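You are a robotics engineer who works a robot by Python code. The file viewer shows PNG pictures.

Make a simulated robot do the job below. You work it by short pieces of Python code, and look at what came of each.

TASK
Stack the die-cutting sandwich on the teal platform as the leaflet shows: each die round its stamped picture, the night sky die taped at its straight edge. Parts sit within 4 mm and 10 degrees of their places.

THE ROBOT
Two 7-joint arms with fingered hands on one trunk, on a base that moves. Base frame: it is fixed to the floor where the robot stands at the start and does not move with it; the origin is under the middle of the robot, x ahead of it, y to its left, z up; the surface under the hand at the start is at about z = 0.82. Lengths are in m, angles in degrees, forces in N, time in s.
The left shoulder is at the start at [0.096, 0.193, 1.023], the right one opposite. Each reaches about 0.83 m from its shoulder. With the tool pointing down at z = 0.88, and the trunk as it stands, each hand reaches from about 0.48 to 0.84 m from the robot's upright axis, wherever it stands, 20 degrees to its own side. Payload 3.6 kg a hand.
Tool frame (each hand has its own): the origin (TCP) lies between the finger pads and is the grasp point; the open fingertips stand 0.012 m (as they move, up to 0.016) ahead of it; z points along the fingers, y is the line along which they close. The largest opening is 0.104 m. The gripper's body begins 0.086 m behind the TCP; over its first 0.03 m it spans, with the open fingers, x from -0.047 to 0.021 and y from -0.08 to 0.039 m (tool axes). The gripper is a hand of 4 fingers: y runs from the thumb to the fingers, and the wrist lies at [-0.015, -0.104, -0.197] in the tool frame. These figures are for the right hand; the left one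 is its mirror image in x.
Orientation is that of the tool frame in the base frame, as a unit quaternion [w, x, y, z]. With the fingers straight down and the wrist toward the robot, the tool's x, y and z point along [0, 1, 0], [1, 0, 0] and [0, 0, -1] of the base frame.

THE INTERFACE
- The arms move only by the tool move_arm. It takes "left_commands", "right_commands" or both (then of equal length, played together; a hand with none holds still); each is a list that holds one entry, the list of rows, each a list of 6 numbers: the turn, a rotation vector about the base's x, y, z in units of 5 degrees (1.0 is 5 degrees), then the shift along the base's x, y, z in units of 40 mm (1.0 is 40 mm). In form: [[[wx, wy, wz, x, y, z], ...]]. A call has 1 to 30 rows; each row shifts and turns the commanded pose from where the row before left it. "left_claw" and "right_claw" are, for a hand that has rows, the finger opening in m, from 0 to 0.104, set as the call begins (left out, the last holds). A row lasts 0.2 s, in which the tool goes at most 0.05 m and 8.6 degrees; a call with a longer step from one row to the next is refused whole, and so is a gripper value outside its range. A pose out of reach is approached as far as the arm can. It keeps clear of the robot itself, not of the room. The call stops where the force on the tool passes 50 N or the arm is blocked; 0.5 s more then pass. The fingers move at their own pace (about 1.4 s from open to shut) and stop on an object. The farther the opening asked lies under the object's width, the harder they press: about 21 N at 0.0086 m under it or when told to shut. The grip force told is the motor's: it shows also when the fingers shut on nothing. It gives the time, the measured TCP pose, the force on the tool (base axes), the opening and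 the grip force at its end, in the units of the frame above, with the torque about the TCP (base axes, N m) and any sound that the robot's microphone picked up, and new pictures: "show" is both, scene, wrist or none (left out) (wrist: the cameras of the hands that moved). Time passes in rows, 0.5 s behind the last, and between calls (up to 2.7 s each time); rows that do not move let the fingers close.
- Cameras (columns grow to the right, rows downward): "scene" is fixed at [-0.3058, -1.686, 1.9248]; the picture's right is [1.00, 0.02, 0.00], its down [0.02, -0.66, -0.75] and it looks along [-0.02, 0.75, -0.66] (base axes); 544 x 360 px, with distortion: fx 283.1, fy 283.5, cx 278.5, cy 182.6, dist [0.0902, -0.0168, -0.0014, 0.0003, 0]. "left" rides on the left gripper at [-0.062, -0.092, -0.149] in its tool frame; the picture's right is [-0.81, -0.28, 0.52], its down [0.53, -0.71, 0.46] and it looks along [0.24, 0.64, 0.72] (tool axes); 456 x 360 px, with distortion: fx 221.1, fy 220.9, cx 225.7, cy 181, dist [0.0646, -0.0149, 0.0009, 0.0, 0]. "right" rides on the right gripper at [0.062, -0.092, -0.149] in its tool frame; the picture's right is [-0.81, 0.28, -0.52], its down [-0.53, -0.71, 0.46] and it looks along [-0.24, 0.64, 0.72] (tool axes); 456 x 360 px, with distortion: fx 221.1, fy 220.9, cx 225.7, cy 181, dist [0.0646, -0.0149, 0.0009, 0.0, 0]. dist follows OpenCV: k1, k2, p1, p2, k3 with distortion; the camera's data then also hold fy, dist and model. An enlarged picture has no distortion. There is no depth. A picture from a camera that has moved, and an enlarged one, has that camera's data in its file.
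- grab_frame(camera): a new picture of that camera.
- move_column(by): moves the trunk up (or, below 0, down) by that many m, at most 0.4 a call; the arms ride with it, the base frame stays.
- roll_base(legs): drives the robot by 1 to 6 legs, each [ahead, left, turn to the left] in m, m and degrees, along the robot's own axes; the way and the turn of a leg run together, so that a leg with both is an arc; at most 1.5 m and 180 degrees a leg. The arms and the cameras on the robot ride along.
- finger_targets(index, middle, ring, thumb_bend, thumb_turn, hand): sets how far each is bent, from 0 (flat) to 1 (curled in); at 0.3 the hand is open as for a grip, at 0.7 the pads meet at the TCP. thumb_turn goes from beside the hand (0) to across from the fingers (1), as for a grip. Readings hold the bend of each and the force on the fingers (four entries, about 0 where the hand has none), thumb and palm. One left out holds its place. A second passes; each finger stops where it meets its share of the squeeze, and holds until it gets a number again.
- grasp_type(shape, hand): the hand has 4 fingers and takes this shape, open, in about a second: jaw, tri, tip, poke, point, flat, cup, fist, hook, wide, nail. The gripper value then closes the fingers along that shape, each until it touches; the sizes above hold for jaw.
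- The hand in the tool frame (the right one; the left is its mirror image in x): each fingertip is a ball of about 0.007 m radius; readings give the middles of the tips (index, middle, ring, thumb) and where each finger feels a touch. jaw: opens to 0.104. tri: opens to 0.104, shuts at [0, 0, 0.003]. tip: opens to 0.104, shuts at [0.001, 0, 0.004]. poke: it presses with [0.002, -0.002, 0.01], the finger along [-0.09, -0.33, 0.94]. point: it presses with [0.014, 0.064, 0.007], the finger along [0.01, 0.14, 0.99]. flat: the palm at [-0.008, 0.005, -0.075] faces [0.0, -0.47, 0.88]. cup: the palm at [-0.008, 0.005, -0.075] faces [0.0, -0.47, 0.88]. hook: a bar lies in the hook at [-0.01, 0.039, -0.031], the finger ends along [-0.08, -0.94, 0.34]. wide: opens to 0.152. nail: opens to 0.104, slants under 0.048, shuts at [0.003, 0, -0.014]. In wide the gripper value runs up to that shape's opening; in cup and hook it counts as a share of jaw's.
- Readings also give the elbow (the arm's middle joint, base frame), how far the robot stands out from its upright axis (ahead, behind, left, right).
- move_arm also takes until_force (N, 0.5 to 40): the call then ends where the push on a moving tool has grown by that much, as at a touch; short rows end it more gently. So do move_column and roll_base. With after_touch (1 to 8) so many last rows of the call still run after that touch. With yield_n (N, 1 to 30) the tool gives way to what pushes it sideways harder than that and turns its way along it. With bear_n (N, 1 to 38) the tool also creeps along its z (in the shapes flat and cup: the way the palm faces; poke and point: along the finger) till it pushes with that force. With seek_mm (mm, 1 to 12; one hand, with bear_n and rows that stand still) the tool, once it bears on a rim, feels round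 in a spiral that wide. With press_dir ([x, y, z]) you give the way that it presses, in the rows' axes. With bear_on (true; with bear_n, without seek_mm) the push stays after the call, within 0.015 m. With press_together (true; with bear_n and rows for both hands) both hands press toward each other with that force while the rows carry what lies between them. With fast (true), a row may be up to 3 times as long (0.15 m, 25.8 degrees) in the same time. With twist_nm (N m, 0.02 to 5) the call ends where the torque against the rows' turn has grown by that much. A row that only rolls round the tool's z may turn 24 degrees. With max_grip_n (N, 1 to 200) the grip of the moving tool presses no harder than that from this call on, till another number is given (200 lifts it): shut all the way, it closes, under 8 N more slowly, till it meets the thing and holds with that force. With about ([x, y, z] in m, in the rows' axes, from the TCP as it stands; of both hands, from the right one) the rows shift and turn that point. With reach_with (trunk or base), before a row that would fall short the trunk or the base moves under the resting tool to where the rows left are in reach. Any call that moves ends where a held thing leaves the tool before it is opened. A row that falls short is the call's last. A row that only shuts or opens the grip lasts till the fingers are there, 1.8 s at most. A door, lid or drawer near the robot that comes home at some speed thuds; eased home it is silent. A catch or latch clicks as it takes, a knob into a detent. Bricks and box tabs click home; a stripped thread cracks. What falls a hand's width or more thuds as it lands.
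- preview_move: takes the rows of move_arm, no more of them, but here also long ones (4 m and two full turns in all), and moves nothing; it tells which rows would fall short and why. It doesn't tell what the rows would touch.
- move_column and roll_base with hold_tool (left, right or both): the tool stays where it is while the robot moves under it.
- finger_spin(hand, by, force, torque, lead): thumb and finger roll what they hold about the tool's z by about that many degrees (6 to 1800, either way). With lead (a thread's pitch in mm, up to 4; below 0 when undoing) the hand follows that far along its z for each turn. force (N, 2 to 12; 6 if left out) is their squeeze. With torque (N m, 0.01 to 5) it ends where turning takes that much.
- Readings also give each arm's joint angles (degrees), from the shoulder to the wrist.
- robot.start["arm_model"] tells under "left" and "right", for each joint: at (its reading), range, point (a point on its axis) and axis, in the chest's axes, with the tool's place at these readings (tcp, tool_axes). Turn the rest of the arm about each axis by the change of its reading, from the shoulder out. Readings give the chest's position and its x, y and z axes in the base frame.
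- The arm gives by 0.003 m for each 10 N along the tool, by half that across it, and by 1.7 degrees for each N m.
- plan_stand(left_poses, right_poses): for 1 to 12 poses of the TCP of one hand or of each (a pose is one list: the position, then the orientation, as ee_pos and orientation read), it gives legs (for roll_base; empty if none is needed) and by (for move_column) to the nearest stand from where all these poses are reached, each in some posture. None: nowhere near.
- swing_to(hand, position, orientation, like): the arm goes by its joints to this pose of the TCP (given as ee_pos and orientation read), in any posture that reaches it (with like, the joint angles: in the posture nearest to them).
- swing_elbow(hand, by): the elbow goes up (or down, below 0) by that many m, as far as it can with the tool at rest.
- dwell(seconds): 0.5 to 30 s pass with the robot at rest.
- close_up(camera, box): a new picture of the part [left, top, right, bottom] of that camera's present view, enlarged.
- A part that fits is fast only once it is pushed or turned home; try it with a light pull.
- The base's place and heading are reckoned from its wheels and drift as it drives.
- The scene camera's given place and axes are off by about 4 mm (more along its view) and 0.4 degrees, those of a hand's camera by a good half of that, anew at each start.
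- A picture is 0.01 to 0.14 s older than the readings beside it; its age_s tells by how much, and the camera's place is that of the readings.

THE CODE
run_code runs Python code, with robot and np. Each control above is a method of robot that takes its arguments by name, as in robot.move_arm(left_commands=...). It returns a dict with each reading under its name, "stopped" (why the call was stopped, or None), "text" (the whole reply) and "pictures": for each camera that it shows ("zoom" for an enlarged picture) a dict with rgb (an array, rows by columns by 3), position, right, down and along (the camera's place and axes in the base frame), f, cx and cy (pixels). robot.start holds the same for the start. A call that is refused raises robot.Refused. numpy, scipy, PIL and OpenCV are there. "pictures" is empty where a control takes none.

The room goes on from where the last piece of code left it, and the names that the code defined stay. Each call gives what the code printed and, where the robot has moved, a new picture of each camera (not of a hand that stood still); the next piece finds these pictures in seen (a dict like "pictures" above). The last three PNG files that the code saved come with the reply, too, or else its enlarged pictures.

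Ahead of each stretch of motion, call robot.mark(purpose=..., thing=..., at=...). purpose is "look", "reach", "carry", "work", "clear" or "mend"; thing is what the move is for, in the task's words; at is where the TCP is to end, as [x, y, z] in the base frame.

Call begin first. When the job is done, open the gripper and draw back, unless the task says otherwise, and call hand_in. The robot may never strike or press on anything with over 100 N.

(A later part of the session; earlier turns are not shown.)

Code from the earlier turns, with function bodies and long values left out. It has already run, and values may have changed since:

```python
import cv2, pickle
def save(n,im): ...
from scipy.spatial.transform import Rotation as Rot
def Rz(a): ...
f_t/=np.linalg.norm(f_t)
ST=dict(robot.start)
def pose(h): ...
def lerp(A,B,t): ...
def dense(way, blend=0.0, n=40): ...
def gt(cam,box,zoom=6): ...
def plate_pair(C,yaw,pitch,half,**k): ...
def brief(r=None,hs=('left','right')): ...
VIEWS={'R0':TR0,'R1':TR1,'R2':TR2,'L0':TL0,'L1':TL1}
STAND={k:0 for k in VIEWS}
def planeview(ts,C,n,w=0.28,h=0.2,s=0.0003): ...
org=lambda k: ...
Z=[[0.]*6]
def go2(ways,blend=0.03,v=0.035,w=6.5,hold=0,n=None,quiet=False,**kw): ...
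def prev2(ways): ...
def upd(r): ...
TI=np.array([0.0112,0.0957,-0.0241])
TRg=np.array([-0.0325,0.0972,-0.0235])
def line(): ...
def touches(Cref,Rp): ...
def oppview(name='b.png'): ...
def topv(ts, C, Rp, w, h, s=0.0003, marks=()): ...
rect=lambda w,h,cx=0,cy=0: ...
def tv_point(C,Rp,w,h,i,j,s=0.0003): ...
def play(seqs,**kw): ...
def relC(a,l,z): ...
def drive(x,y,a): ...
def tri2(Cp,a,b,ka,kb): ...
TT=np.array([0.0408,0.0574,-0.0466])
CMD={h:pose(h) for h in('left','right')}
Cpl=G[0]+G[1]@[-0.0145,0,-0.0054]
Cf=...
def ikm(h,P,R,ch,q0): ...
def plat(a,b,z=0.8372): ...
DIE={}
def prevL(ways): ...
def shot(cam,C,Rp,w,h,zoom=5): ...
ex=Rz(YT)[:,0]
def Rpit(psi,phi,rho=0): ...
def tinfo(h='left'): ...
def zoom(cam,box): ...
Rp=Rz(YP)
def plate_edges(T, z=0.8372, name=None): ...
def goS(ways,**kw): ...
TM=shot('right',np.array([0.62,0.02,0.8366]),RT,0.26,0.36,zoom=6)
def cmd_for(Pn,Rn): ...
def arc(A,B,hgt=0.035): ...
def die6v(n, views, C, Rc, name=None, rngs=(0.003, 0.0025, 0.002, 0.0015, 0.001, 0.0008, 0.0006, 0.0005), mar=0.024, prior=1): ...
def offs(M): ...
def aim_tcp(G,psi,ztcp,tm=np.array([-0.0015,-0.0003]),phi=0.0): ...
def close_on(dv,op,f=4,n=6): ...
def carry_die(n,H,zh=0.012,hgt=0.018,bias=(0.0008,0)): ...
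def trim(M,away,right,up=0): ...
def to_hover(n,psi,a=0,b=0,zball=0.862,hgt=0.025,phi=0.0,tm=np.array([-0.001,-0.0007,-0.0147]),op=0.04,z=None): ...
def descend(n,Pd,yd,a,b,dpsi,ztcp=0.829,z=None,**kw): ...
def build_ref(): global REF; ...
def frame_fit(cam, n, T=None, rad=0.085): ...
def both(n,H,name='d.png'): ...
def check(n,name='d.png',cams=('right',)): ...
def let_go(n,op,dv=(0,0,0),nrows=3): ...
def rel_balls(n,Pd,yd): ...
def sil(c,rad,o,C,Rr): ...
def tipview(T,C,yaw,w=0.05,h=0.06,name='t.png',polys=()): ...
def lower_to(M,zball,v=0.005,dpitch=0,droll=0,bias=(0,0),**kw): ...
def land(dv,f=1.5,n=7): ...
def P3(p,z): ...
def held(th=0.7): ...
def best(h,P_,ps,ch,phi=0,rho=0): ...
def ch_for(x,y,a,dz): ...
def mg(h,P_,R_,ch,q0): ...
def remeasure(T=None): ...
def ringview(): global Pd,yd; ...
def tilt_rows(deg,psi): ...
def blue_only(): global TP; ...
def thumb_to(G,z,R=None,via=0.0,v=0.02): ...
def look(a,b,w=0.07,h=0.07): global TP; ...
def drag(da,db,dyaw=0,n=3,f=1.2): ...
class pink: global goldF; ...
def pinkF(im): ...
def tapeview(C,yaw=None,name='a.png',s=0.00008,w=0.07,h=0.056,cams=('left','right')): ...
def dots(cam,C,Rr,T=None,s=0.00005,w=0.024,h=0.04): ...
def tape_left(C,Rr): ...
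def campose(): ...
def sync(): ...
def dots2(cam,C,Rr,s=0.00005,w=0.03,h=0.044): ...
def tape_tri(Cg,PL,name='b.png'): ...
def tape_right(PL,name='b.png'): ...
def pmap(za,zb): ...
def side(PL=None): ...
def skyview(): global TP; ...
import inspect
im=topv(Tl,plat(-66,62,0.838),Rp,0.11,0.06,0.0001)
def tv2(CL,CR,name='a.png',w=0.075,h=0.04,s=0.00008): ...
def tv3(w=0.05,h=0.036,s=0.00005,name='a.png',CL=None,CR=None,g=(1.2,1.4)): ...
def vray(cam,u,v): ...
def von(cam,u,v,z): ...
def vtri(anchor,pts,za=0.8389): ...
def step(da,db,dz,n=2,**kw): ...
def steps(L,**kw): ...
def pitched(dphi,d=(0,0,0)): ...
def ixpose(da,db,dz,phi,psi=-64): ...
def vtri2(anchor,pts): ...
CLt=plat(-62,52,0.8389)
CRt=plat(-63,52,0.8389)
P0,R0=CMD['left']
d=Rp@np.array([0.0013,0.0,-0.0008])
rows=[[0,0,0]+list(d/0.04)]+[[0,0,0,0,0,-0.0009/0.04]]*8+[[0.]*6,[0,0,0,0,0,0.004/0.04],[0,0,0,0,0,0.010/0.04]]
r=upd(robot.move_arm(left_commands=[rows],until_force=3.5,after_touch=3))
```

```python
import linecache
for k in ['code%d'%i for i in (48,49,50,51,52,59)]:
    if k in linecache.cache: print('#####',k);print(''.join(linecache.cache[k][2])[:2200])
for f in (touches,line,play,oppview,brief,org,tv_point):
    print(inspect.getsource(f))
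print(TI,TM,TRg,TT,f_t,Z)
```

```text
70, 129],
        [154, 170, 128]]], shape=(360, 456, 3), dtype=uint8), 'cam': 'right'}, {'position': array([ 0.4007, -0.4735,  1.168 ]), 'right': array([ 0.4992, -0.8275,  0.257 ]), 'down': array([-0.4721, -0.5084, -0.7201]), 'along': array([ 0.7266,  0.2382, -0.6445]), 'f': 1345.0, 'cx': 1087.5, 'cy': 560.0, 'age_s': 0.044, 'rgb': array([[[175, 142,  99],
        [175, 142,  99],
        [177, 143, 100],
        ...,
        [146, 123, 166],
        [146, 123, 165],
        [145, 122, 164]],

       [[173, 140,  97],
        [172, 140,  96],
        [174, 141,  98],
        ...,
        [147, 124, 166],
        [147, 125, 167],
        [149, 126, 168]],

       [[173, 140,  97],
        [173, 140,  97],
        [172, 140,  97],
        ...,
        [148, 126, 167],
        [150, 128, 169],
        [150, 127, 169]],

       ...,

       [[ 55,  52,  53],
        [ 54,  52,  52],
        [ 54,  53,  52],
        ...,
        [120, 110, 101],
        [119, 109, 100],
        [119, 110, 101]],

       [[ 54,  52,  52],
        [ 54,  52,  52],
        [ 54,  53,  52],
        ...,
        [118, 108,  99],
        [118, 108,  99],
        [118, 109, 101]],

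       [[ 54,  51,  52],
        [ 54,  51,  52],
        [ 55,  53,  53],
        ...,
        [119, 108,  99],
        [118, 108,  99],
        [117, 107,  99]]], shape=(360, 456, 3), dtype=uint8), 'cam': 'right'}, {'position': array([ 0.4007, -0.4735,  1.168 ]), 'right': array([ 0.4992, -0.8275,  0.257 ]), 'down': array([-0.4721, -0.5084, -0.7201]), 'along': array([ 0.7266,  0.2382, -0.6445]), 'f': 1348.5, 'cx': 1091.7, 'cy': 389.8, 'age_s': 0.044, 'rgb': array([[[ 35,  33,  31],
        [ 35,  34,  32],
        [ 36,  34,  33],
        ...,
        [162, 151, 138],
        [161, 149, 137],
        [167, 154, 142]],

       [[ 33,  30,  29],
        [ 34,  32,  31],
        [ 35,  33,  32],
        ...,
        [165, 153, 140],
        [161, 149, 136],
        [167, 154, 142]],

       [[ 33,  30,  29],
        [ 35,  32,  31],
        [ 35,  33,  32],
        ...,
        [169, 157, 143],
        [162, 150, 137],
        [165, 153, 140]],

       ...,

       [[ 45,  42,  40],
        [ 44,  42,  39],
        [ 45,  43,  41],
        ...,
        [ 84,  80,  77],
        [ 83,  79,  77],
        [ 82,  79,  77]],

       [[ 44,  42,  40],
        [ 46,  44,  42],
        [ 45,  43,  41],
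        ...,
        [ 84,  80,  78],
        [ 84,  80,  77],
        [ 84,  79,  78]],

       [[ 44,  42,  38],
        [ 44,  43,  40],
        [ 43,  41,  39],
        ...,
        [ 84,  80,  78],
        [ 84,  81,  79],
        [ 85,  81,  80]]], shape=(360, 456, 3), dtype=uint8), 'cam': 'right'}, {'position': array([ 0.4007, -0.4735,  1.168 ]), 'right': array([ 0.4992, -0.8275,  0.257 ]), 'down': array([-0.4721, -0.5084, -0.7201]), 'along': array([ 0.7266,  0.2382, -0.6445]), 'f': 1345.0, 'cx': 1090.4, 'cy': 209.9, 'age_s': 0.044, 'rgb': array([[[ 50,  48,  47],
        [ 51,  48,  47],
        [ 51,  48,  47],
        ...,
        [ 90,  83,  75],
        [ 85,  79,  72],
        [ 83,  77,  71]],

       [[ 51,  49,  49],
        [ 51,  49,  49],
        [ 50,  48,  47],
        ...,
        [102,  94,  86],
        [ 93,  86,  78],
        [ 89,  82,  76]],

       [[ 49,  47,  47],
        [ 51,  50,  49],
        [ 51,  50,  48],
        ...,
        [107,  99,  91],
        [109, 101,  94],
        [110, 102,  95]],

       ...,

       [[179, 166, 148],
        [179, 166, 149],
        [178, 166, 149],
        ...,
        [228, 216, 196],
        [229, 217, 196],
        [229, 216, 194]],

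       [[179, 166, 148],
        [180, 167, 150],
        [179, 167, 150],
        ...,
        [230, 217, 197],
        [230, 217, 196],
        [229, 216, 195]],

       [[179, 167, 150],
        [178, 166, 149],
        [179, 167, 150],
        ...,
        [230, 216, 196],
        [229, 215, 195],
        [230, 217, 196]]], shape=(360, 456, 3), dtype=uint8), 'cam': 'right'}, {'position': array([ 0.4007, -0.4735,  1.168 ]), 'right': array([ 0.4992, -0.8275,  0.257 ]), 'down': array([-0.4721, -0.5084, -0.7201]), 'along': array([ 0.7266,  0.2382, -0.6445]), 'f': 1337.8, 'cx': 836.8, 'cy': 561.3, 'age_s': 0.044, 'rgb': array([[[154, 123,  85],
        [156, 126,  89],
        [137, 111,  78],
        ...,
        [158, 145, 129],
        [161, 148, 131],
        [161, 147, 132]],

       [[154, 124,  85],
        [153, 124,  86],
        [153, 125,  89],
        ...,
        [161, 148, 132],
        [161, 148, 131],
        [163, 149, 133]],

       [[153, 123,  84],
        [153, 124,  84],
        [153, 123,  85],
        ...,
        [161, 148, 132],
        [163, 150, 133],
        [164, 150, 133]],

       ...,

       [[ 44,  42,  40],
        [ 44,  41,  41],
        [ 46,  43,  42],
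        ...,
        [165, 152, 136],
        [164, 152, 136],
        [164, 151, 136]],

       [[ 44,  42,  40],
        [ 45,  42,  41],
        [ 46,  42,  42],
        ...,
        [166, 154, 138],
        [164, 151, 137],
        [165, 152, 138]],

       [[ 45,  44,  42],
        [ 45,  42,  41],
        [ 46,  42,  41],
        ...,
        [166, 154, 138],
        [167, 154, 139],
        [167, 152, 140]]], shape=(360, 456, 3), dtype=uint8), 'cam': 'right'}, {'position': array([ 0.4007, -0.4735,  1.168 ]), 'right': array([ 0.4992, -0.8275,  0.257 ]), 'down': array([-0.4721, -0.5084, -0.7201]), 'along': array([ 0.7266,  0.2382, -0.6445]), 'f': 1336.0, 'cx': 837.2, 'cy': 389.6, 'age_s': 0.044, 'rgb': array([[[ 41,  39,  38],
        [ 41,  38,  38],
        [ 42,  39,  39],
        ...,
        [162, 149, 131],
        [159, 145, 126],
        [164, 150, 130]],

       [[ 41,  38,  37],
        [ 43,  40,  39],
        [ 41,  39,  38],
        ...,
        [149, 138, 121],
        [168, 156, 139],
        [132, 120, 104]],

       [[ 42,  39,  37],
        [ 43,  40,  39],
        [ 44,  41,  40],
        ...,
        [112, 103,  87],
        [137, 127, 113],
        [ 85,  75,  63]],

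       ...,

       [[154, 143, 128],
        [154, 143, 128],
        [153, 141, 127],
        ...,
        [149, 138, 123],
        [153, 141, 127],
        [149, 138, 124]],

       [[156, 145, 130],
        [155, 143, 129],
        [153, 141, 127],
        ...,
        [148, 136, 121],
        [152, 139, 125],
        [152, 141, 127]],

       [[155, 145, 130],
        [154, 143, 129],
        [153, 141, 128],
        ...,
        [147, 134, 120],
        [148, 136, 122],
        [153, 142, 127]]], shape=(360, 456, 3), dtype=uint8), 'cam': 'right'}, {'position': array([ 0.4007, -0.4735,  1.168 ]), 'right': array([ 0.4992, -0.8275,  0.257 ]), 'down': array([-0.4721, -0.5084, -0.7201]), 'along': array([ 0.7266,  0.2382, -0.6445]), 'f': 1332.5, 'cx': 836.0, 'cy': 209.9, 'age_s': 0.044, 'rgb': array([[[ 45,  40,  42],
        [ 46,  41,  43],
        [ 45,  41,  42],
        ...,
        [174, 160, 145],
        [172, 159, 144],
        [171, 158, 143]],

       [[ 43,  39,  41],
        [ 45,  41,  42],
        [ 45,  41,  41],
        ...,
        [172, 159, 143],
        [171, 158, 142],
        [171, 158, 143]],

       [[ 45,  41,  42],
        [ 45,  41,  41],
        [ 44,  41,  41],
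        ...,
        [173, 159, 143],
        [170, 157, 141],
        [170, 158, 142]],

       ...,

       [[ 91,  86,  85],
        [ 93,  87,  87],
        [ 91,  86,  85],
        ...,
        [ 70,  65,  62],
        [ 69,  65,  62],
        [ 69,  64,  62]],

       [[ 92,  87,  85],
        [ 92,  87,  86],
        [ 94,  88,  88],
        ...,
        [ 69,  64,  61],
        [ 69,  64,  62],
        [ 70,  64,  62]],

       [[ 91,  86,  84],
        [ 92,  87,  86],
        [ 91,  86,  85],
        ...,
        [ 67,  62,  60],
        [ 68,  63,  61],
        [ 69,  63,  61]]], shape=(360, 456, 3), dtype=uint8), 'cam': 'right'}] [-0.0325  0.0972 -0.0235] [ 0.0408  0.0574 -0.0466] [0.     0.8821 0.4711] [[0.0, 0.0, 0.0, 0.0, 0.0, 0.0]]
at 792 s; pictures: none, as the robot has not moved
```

```python
TM=np.array([-0.0104,0.1065,-0.0198]);Z=[[0.]*6]
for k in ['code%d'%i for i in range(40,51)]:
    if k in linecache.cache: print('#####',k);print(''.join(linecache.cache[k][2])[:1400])
print(np.round(Cf,4),np.round(Cpl,4))
```

```text
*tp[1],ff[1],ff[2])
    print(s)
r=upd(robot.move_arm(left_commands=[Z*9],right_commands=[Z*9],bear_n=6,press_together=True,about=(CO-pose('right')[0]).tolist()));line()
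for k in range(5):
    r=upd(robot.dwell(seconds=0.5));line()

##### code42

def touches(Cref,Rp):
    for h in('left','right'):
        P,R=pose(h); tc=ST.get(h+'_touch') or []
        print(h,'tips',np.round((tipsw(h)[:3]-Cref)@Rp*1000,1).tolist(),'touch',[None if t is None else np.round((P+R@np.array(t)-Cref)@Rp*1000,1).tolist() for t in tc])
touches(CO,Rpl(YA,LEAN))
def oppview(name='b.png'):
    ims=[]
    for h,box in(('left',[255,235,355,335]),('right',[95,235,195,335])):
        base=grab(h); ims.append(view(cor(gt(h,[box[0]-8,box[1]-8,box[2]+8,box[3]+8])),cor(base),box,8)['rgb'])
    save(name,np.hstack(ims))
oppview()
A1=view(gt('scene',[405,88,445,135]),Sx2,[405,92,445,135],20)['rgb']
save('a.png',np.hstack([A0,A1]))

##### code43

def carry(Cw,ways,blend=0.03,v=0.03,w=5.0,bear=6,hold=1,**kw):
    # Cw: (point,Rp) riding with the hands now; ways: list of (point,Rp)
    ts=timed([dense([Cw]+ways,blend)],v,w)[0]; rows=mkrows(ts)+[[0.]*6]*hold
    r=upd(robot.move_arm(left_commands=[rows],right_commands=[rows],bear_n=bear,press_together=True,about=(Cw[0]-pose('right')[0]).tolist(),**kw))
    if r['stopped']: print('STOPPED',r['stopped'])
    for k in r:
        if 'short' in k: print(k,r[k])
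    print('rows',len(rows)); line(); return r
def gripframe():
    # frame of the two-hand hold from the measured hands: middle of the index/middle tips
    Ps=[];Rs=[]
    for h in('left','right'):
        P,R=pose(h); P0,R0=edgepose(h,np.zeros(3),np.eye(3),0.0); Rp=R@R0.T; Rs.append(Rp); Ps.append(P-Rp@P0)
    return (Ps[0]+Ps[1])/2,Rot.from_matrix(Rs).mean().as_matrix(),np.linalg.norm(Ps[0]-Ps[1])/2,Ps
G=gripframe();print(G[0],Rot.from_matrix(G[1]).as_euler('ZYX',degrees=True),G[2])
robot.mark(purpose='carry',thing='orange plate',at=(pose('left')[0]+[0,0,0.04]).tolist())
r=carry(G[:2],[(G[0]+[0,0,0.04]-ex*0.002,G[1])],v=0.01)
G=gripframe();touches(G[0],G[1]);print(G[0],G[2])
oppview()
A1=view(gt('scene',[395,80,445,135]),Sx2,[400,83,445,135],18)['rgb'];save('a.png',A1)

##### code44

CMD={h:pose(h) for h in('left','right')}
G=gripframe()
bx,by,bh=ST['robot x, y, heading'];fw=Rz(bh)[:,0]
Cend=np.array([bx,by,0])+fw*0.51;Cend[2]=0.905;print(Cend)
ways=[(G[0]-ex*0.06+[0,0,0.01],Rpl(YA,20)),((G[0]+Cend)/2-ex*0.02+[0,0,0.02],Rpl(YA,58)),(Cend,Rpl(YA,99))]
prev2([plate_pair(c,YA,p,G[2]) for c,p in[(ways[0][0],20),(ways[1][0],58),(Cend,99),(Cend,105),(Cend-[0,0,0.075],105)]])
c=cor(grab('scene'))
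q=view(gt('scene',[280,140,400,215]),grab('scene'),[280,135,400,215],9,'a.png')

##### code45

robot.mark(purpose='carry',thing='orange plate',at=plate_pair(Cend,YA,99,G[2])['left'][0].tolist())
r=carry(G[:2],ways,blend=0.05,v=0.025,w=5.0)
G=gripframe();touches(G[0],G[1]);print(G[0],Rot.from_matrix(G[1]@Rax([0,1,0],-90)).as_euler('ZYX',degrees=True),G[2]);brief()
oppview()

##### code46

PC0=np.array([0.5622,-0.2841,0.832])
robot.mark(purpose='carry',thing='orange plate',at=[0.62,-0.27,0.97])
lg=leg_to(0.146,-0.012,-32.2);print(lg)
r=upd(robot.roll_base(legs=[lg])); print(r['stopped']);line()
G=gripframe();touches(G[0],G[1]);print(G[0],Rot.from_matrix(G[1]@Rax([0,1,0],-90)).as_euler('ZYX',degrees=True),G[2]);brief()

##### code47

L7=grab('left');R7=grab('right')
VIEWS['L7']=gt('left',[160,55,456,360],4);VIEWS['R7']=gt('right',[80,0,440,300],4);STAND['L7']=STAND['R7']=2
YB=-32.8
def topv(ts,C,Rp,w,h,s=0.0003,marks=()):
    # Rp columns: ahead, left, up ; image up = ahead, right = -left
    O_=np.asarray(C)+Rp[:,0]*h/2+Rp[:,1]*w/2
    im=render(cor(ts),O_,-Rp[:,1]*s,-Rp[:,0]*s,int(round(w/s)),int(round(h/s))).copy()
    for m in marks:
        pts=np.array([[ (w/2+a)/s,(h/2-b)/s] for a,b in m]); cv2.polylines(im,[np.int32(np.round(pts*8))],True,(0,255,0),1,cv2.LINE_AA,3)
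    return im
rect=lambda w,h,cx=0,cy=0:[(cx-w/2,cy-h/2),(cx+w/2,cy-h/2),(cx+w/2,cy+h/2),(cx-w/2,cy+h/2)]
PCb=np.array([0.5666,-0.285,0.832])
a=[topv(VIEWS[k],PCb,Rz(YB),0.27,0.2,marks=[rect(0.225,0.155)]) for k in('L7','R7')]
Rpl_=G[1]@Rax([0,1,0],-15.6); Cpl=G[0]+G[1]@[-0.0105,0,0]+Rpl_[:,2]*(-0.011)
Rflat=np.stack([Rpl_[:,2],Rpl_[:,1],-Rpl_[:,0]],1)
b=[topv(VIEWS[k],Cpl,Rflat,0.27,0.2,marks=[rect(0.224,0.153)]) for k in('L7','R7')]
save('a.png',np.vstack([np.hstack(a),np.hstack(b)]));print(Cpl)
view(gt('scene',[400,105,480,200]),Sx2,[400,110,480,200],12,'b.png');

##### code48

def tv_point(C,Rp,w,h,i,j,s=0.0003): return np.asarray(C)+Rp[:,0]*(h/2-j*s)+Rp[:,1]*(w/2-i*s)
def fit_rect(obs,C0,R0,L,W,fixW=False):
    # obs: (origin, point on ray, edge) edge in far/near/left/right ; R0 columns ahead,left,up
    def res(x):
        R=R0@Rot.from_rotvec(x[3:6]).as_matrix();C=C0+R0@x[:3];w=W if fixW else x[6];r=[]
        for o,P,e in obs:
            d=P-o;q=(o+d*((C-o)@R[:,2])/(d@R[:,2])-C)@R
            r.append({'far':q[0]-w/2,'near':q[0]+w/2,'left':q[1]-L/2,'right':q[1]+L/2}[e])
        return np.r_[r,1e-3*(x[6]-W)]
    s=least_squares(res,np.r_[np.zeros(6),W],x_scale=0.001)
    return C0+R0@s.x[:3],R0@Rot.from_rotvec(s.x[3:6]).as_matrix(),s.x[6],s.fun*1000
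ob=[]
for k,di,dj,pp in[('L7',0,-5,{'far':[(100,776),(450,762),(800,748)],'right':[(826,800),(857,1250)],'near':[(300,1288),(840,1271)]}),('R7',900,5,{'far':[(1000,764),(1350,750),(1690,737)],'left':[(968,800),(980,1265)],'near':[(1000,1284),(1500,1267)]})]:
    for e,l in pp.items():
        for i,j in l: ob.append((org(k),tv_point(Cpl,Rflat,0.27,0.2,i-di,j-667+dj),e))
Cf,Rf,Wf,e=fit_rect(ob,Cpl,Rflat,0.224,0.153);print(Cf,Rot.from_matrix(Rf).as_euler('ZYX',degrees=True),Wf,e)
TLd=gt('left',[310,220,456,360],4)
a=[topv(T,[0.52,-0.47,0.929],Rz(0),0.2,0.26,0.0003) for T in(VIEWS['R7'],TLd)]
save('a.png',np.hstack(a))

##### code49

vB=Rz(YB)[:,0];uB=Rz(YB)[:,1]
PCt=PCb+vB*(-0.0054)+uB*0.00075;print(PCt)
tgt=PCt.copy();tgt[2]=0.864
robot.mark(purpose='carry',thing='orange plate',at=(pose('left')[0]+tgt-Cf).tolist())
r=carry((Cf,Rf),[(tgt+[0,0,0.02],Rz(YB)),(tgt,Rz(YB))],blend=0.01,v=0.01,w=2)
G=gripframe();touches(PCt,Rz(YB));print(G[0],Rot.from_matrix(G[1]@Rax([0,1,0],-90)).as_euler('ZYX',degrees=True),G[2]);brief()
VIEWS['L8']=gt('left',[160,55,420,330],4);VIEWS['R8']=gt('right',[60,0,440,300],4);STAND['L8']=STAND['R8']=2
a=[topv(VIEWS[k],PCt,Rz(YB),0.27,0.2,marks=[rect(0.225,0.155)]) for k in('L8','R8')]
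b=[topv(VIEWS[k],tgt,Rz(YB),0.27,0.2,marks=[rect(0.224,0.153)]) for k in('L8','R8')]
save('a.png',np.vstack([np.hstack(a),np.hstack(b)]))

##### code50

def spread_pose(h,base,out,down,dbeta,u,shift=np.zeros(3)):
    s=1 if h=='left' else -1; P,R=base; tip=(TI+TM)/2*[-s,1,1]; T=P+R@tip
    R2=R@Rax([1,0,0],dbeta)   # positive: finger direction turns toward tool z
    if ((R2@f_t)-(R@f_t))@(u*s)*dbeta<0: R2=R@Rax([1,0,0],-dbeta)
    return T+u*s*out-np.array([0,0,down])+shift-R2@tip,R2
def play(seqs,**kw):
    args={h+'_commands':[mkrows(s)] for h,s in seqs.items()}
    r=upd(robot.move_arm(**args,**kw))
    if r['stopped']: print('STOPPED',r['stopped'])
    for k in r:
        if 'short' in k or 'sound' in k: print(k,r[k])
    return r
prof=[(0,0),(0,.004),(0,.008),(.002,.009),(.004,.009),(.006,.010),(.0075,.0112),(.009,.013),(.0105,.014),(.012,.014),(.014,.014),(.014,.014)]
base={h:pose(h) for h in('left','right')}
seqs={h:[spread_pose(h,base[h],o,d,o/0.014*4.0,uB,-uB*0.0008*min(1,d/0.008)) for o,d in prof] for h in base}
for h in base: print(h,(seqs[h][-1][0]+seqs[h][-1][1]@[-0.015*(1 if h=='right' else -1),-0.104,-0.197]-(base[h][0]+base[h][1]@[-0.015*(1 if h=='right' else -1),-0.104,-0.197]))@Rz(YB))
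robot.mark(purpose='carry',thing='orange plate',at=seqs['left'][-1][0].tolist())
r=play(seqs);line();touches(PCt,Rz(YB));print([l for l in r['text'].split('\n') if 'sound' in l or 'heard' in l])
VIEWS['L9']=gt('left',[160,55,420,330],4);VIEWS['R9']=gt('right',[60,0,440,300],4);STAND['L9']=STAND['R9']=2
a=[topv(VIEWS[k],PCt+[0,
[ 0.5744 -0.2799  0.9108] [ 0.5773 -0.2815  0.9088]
at 792 s; pictures: none, as the robot has not moved
```

```python
bh=ST['robot x, y, heading'][2]
PP=plate_pair(relC(0.58,0,1.04),bh,25,0.137)
print({h:(np.round(PP[h][0],3),np.round(Rot.from_matrix(PP[h][1]@CMD[h][1].T).as_rotvec(degrees=True))) for h in PP})
P0,R0=CMD['left']
Lup=(np.array([0.655,-0.185,0.975]),lerp((P0,Rpit(-25,0)),PP['left'],0.12)[1])
ways=[(P0+[0,0,0.04],Rpit(-55,-3)),Lup]
prevL(ways+[lerp(Lup,PP['left'],0.5),PP['left']])
robot.mark(purpose="clear",thing="left tape",at=np.round(Lup[0],3).tolist())
r=goS(ways,blend=0.02,v=0.03,w=7)
T=remeasure()
for n in DIE: check(n,name=None)
print(plate_edges(T))
im=topv(T,plat(0,0,0.8372),Rp,0.27,0.2,0.0002);save('b.png',np.uint8(np.clip(im*1.3,0,255)))
skyview()
```

```text
{'left': (array([ 0.553, -0.233,  1.109]), array([-31.,  72.,  82.])), 'right': (array([ 0.477, -0.356,  1.109]), array([ 65.,  38., -92.]))}
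every row is in reach
left rows 9 err mm [ 0.6 -0.7  2.5] deg [-0.19 -0.18 -0.01]
grey [-56.5  -0.1] 0.87 0.79
white [53.9 35.3] 1.46 0.91
blue [ 53.1 -37.3] 0.27 1.0
tall1 right lies: away 0.0 right -0.3 yaw -1.7 (frame fit 0.58)
star right lies: away -1.3 right -0.1 yaw -2.9 (frame fit 0.65)
small2 right lies: away 0.9 right -2.1 yaw 1.3 (frame fit 0.63)
cloud right lies: away 0.7 right 1.3 yaw 2.1 (frame fit 0.68)
small1 right lies: away -1.5 right 0.3 yaw -0.5 (frame fit 0.67)
house right lies: away -1.1 right -0.3 yaw 2.8 (frame fit 0.69)
tall2 right lies: away 1.1 right 0.8 yaw -0.9 (frame fit 0.65)
circle right lies: away -0.7 right -0.5 yaw 6.0 (frame fit 0.77)
banner right lies: away 0.2 right 0.4 yaw -0.5 (frame fit 0.87)
hex right lies: away -0.3 right -0.1 yaw 1.2 (frame fit 0.79)
sky right lies: away 0.5 right -0.8 yaw -2.1 (frame fit 0.70)
Traceback (most recent call last):
  File "code470", line 11, in <module>
    for n in DIE: check(n,name=None)
                  ~~~~~^^^^^^^^^^^^^
  File "code212", line 33, in check
    Pt,yt,g,Tc=frame_fit(cam,n);Pf,yf,im,T=die_find(n,cam,Pt+[0,0,0.0007],yt,search=0.007,rot=12,quiet=True)
               ~~~~~~~~~^^^^^^^
  File "code212", line 13, in frame_fit
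    Pt,yt=target(n);q=inplat(Pt)[:2]/1000;sel=np.linalg.norm(REF[0]-q,axis=1)<rad
          ~~~~~~^^^
  File "code191", line 6, in target
    c,a,b=PIC[n];Pr,yr=cp or CP[c];return dpt(Pr,yr,a,b),yr
          ~~~^^^
KeyError: 'tape'
at 794 s; pictures: scene, left, 7424_zoom.png, 7426_zoom.png, 7427_zoom.png
```

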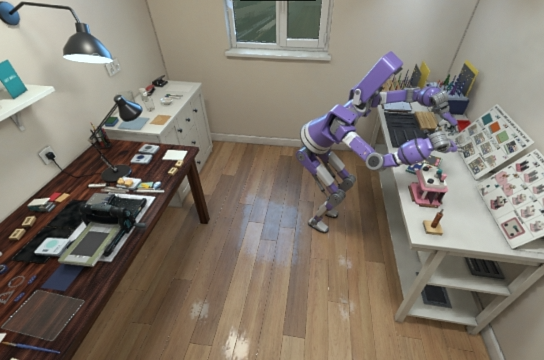

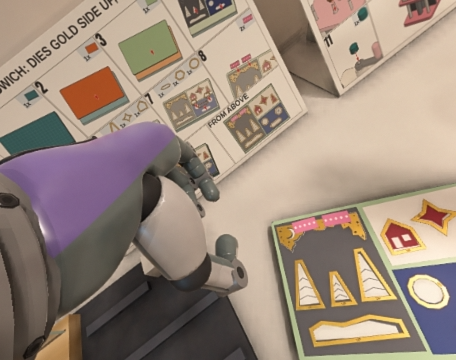

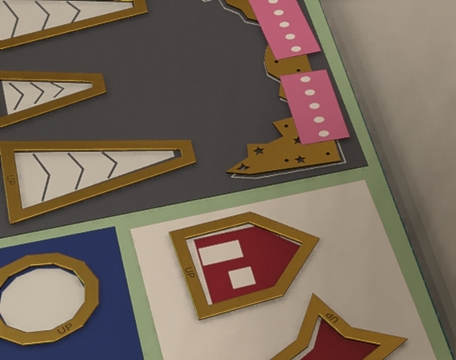

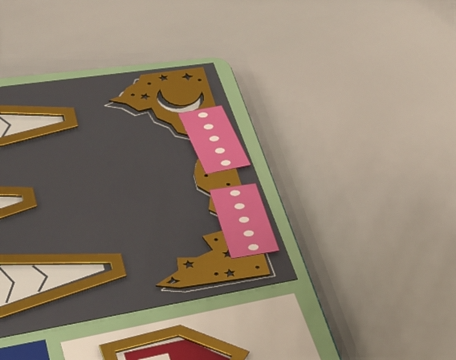

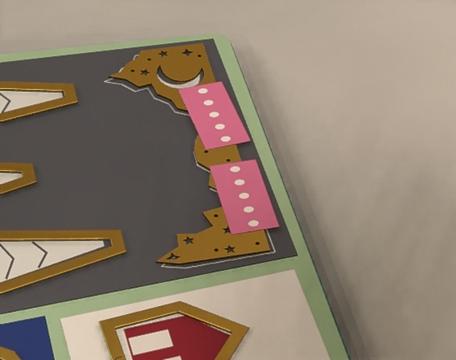

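```python
print(plate_edges(T))
im=topv(T,plat(0,0,0.8372),Rp,0.27,0.2,0.0002);save('b.png',np.uint8(np.clip(im*1.3,0,255)))
z=zoom('left',[150,30,320,170]);save('c.png',cv2.resize(z['rgb'],None,fx=2.2,fy=2.2,interpolation=cv2.INTER_CUBIC))
Tl=shot('left',plat(-20,10,0.8372),Rp,0.22,0.18,zoom=5);print(plate_edges(Tl))
im=topv(Tl,plat(0,0,0.8372),Rp,0.27,0.2,0.0002);save('a.png',np.uint8(np.clip(im*1.1,0,255)))
```

```text
{'left': (-113.0, 47, 0.22), 'near': (-78.2, 103, -0.17), 'far': (74.6, 103, 0.06)}
{}
at 794 s; pictures: b.png, c.png, a.png
```

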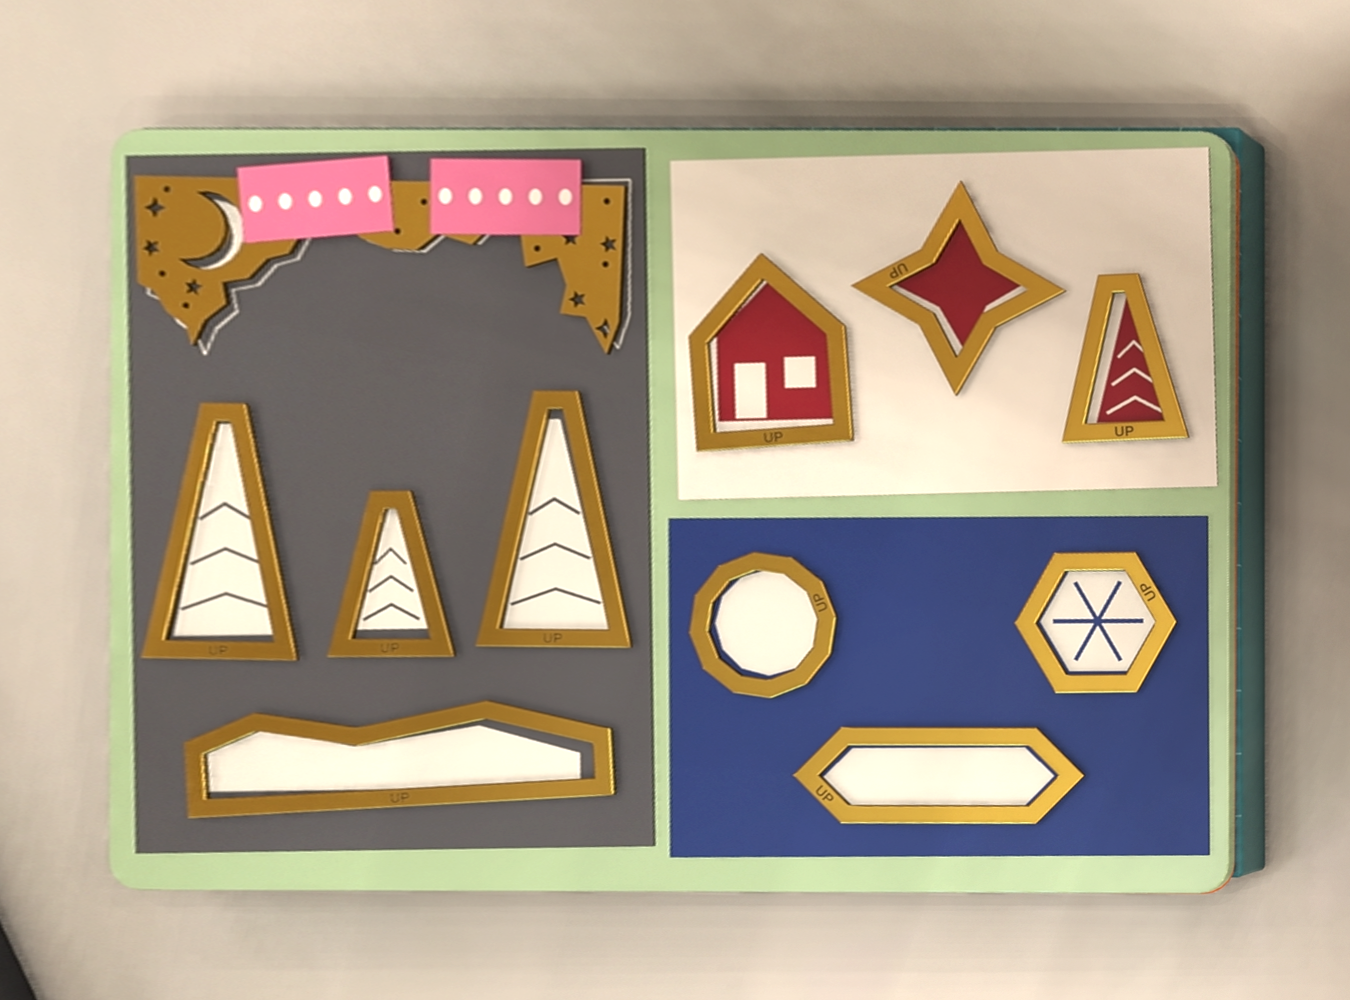

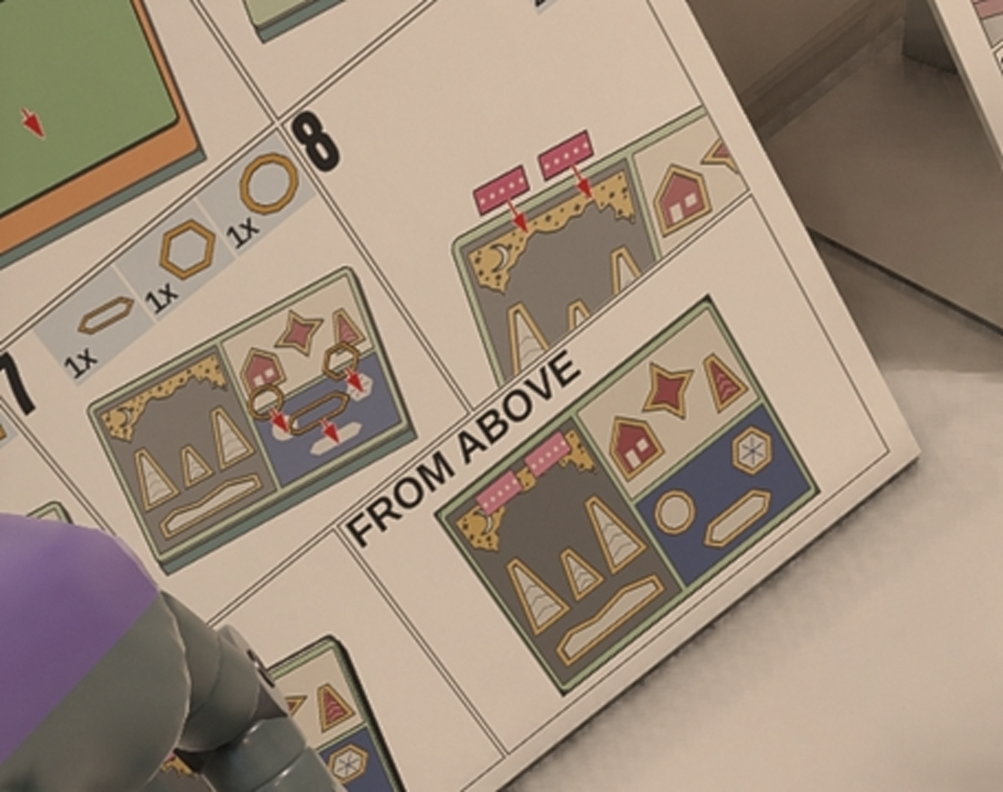

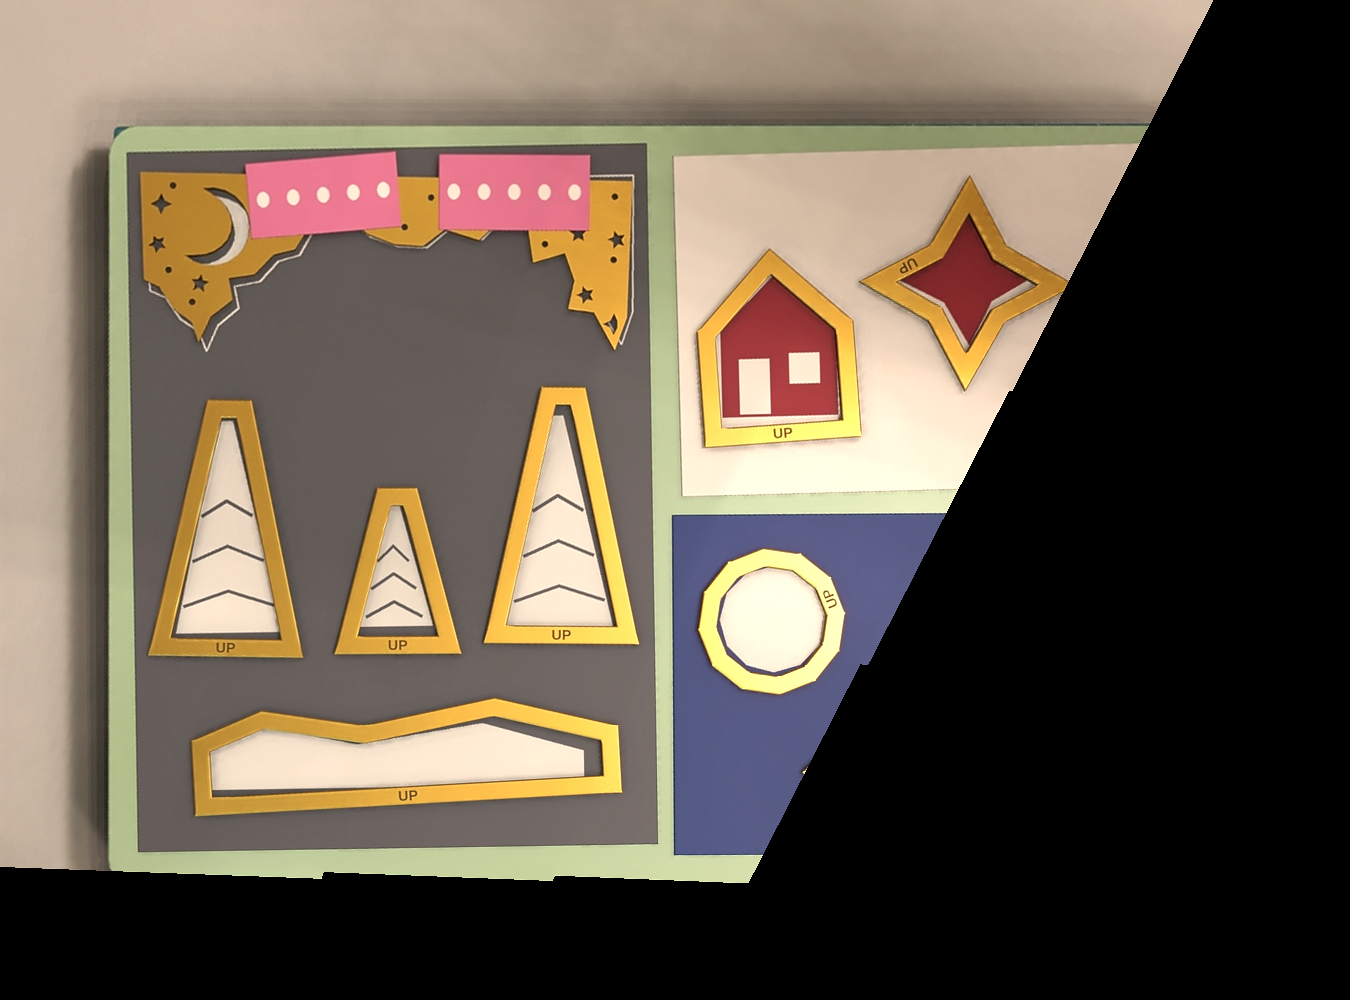

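```python
PP=plate_pair(relC(0.60,0,1.035),bh,15,0.137)
ways=[{'left':lerp(CMD['left'],PP['left'],0.5),'right':(lerp(CMD['right'],PP['right'],0.5)[0]+[0,0,0.015],lerp(CMD['right'],PP['right'],0.5)[1])},PP]
hp=np.array([TI,TM,TRg,TT,[0,0.02,-0.075],[-0.047,0.02,-0.075],[-0.047,0.0,-0.12],[-0.015,-0.03,-0.16],[0.062,-0.092,-0.149]])
for P,R in dense([CMD['right']]+[w['right'] for w in ways],0.04,8)[::3]:
    pts=P+hp@R.T;k=(pts[:,1]<-0.445)&(pts[:,0]>0.40)
    print(np.round(pts[:3].mean(0),3),'lowest over cutter',np.round(pts[k][pts[k][:,2].argmin()],3) if k.any() else None)
prev2(ways)
chn=(np.array(ST['chest position']),np.array(ST['chest axes']).T)
for h in CMD:
    q,e,m,pts=ikm(h,*PP[h],chn,ST[h+'_joint angles']);print(h,round(e*1000,1),np.round(q),np.round(m),np.round(pts[3],3),np.round(pts[5],3))
for nm,W in (('grip',plate_pair(relC(0.735,0,0.913),bh,0,0.1215)),('lift',plate_pair(relC(0.735,0,0.955),bh,0,0.118)),('lay',plate_pair(relC(0.495,0,0.843),bh,90,0.125)),('carry',plate_pair(relC(0.51,0,0.895),bh,85,0.118))):
    for h in CMD:
        q,e,m,pts=ikm(h,*W[h],chn,ST[h+'_joint angles']);print(nm,h,round(e*1000,1),np.round(m))
```

```text
[ 0.613 -0.433  1.06 ] lowest over cutter [ 0.618 -0.454  1.053]
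[ 0.612 -0.444  1.065] lowest over cutter [ 0.613 -0.464  1.056]
[ 0.606 -0.455  1.069] lowest over cutter [ 0.604 -0.473  1.057]
[ 0.598 -0.463  1.069] lowest over cutter [ 0.592 -0.479  1.055]
[ 0.571 -0.472  1.062] lowest over cutter [ 0.559 -0.481  1.046]
[ 0.536 -0.467  1.047] lowest over cutter [ 0.52  -0.467  1.031]
[ 0.523 -0.461  1.041] lowest over cutter [ 0.507 -0.459  1.026]
[ 0.503 -0.45   1.033] lowest over cutter [ 0.507 -0.453  1.029]
every row is in reach
left 0.0 [115.  49. -46. 119.  78. -83. 144.] [ 55.  72. 101.  25.  86.  32.  28.] [0.539 0.176 1.05 ] [ 0.515 -0.057  1.22 ]
right 0.0 [112.  47. -42. 119.  76. -86. 144.] [ 58.  70. 105.  25.  88.  29.  28.] [ 0.115 -0.527  1.039] [ 0.304 -0.402  1.22 ]
grip left 0.0 [ 90.  51. 118.  40. 121.  49.  57.]
grip right 0.0 [ 93.  46. 124.  40. 124.  44.  62.]
lift left 0.0 [ 84.  52. 116.  40. 119.  45.  54.]
lift right 0.0 [ 86.  47. 122.  40. 122.  41.  58.]
lay left 0.0 [53. 53. 73. 64. 43. 10. 31.]
lay right 0.0 [54. 53. 75. 64. 45.  9. 31.]
carry left 0.0 [47. 53. 74. 65. 43.  9. 29.]
carry right 0.0 [48. 52. 76. 64. 44.  8. 29.]
at 794 s; pictures: scene
```

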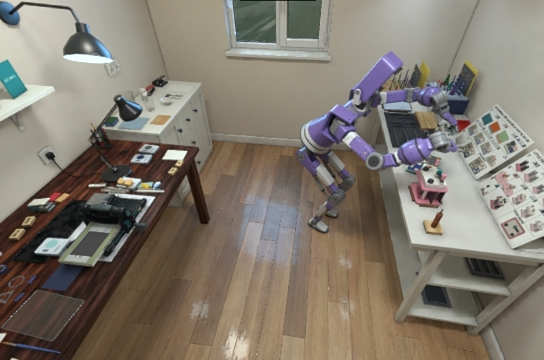

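```python
robot.mark(purpose="reach",thing="clear plate",at=[0.74,0.28,1.0])
r=upd(robot.grasp_type(shape='flat',hand='left'))
ways[0]['right']=(ways[0]['right'][0]+[0,0,0.008],ways[0]['right'][1])
r=go2(ways,blend=0.035,v=0.035,w=7.5,max_grip_n=200)
brief();print(ST['left_fingertips'],ST['right_fingertips'],ST['left_bend'],ST['right_bend'])
if not r['stopped']:
    r=drive(0.078,0.300,-7.7)
    VIEWS['L30']=gt('left',[150,40,400,330],4);VIEWS['R30']=gt('right',[60,40,310,330],4);STAND['L30']=STAND['R30']=9
    Cg=np.array([0.805,0.218,0.915])
    save('b.png',np.hstack([planeview(VIEWS[k],Cg,ex,h=0.2,s=0.0003) for k in('L30','R30')]));print(ex)
```

```text
left rows 17 err mm [1.4 1.2 1.3] deg [-0.1  -0.   -0.05]
right rows 17 err mm [-0.6  0.6 -0.4] deg [-0.   -0.14 -0.35]
left pos [0.5614, -0.2363, 1.0963] F [-0.1, 0.3, 0.2] open 0.0959 grip 0.0 ff [0.0, 0.0, 0.1, 0.0, 0.0, 0.0] 
   q [119.2, 51.4, -51.5, 118.2, 80.1, -79.3, 144.6] elbow [0.5397, 0.1856, 1.0635]
right pos [0.4839, -0.3601, 1.0946] F [0.0, 0.7, -0.3] open 0.0001 grip 0.0 ff [0.0, 0.1, 0.0, 0.1, 0.1, 0.0] 
   q [102.1, 35.6, -26.5, 119.1, 68.3, -99.8, 140.2] elbow [0.1588, -0.505, 0.9919]
clock 798.9 base [0.0578, -0.0145, -31.5] chest [0.1203, -0.0547, 1.0772]
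[[-0.0127, 0.096, -0.0247], [0.011, 0.1059, -0.019], [0.0318, 0.0977, -0.023], [-0.0407, 0.0567, -0.0473]] [[0.0118, 0.0961, -0.0238], [-0.0113, 0.1065, -0.0185], [-0.0327, 0.0987, -0.024], [0.041, 0.0575, -0.0469]] [0.0, 0.0, 0.0, 0.7, 0.0] [0.0, 0.0, 0.0, 0.32, 0.0]
stopped None [0.0809, 0.2892, -7.7] 802.5
[ 0.992  -0.1259 -0.    ]
at 803 s; pictures: scene, right, left, b.png
```

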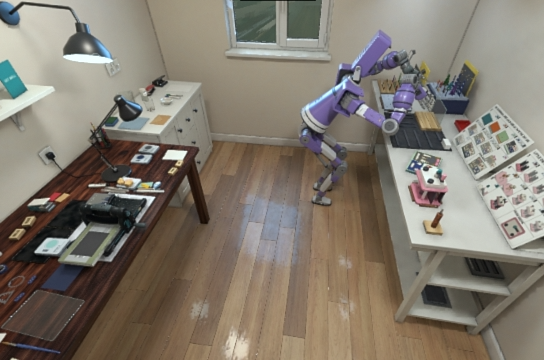

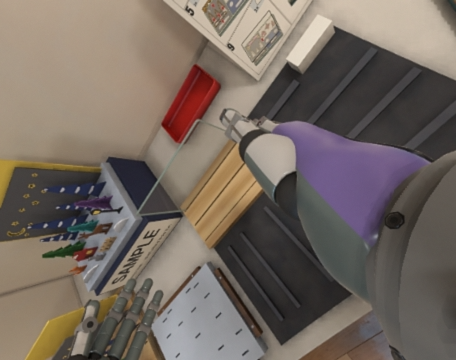

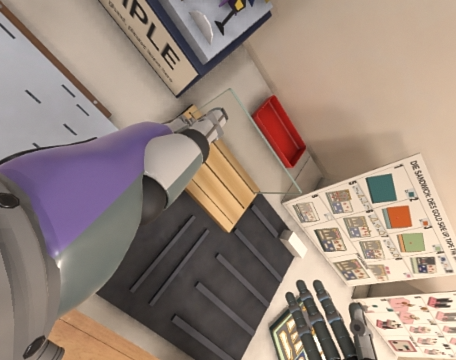

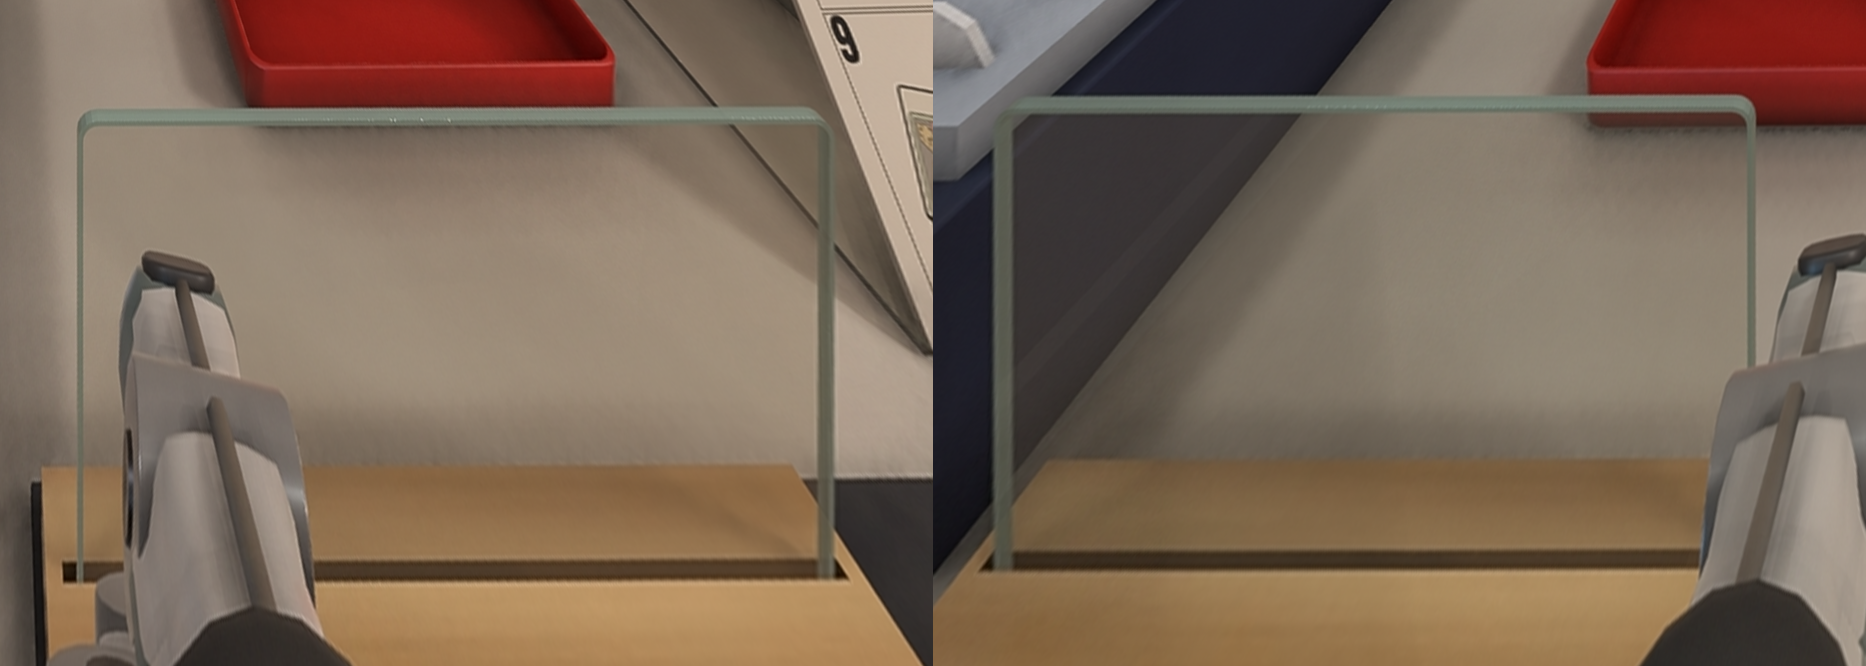

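```python
TLc=tri2(Cg,(78,126),(60,113.5),'L30','R30');TRc_=tri2(Cg,(834,124),(823,111),'L30','R30');SLc=tri2(Cg,(77,583),(60,571),'L30','R30')
print(TLc,TRc_,SLc,np.linalg.norm(TLc[0]-TRc_[0]))
d=TLc[0]-TRc_[0];YA2=float(np.degrees(np.arctan2(d[1],d[0]))-90);print(YA2)
top_c=(TLc[0]+TRc_[0])/2;print(top_c,(SLc[0]-TLc[0])@Rz(YA2))
print([np.round((org(k)-top_c)@Rz(YA2),3) for k in('L30','R30')])
Cs=top_c.copy();Cs[2]=0.85
save('a.png',np.hstack([topv(gt(c,[100,0,456,360] if c=='left' else [0,0,356,360],3),Cs,Rz(YA2),0.44,0.3,0.0005,marks=[rect(0.2245,0.003),rect(0.31,0.05,0,0)]) for c in('left','right')]))
```

```text
(array([0.815 , 0.3349, 0.9844]), array([1.2, 1.2])) (array([0.7896, 0.1119, 0.9819]), array([1.3, 1.3])) (array([0.8154, 0.3351, 0.8493]), array([0.8, 0.8])) 0.22439544566214423
-6.5031182115781405
[0.8023 0.2234 0.9831] [ 0.0004  0.0002 -0.1351]
[array([-0.23 ,  0.14 ,  0.262]), array([-0.245, -0.187,  0.265])]
at 803 s; pictures: a.png
```

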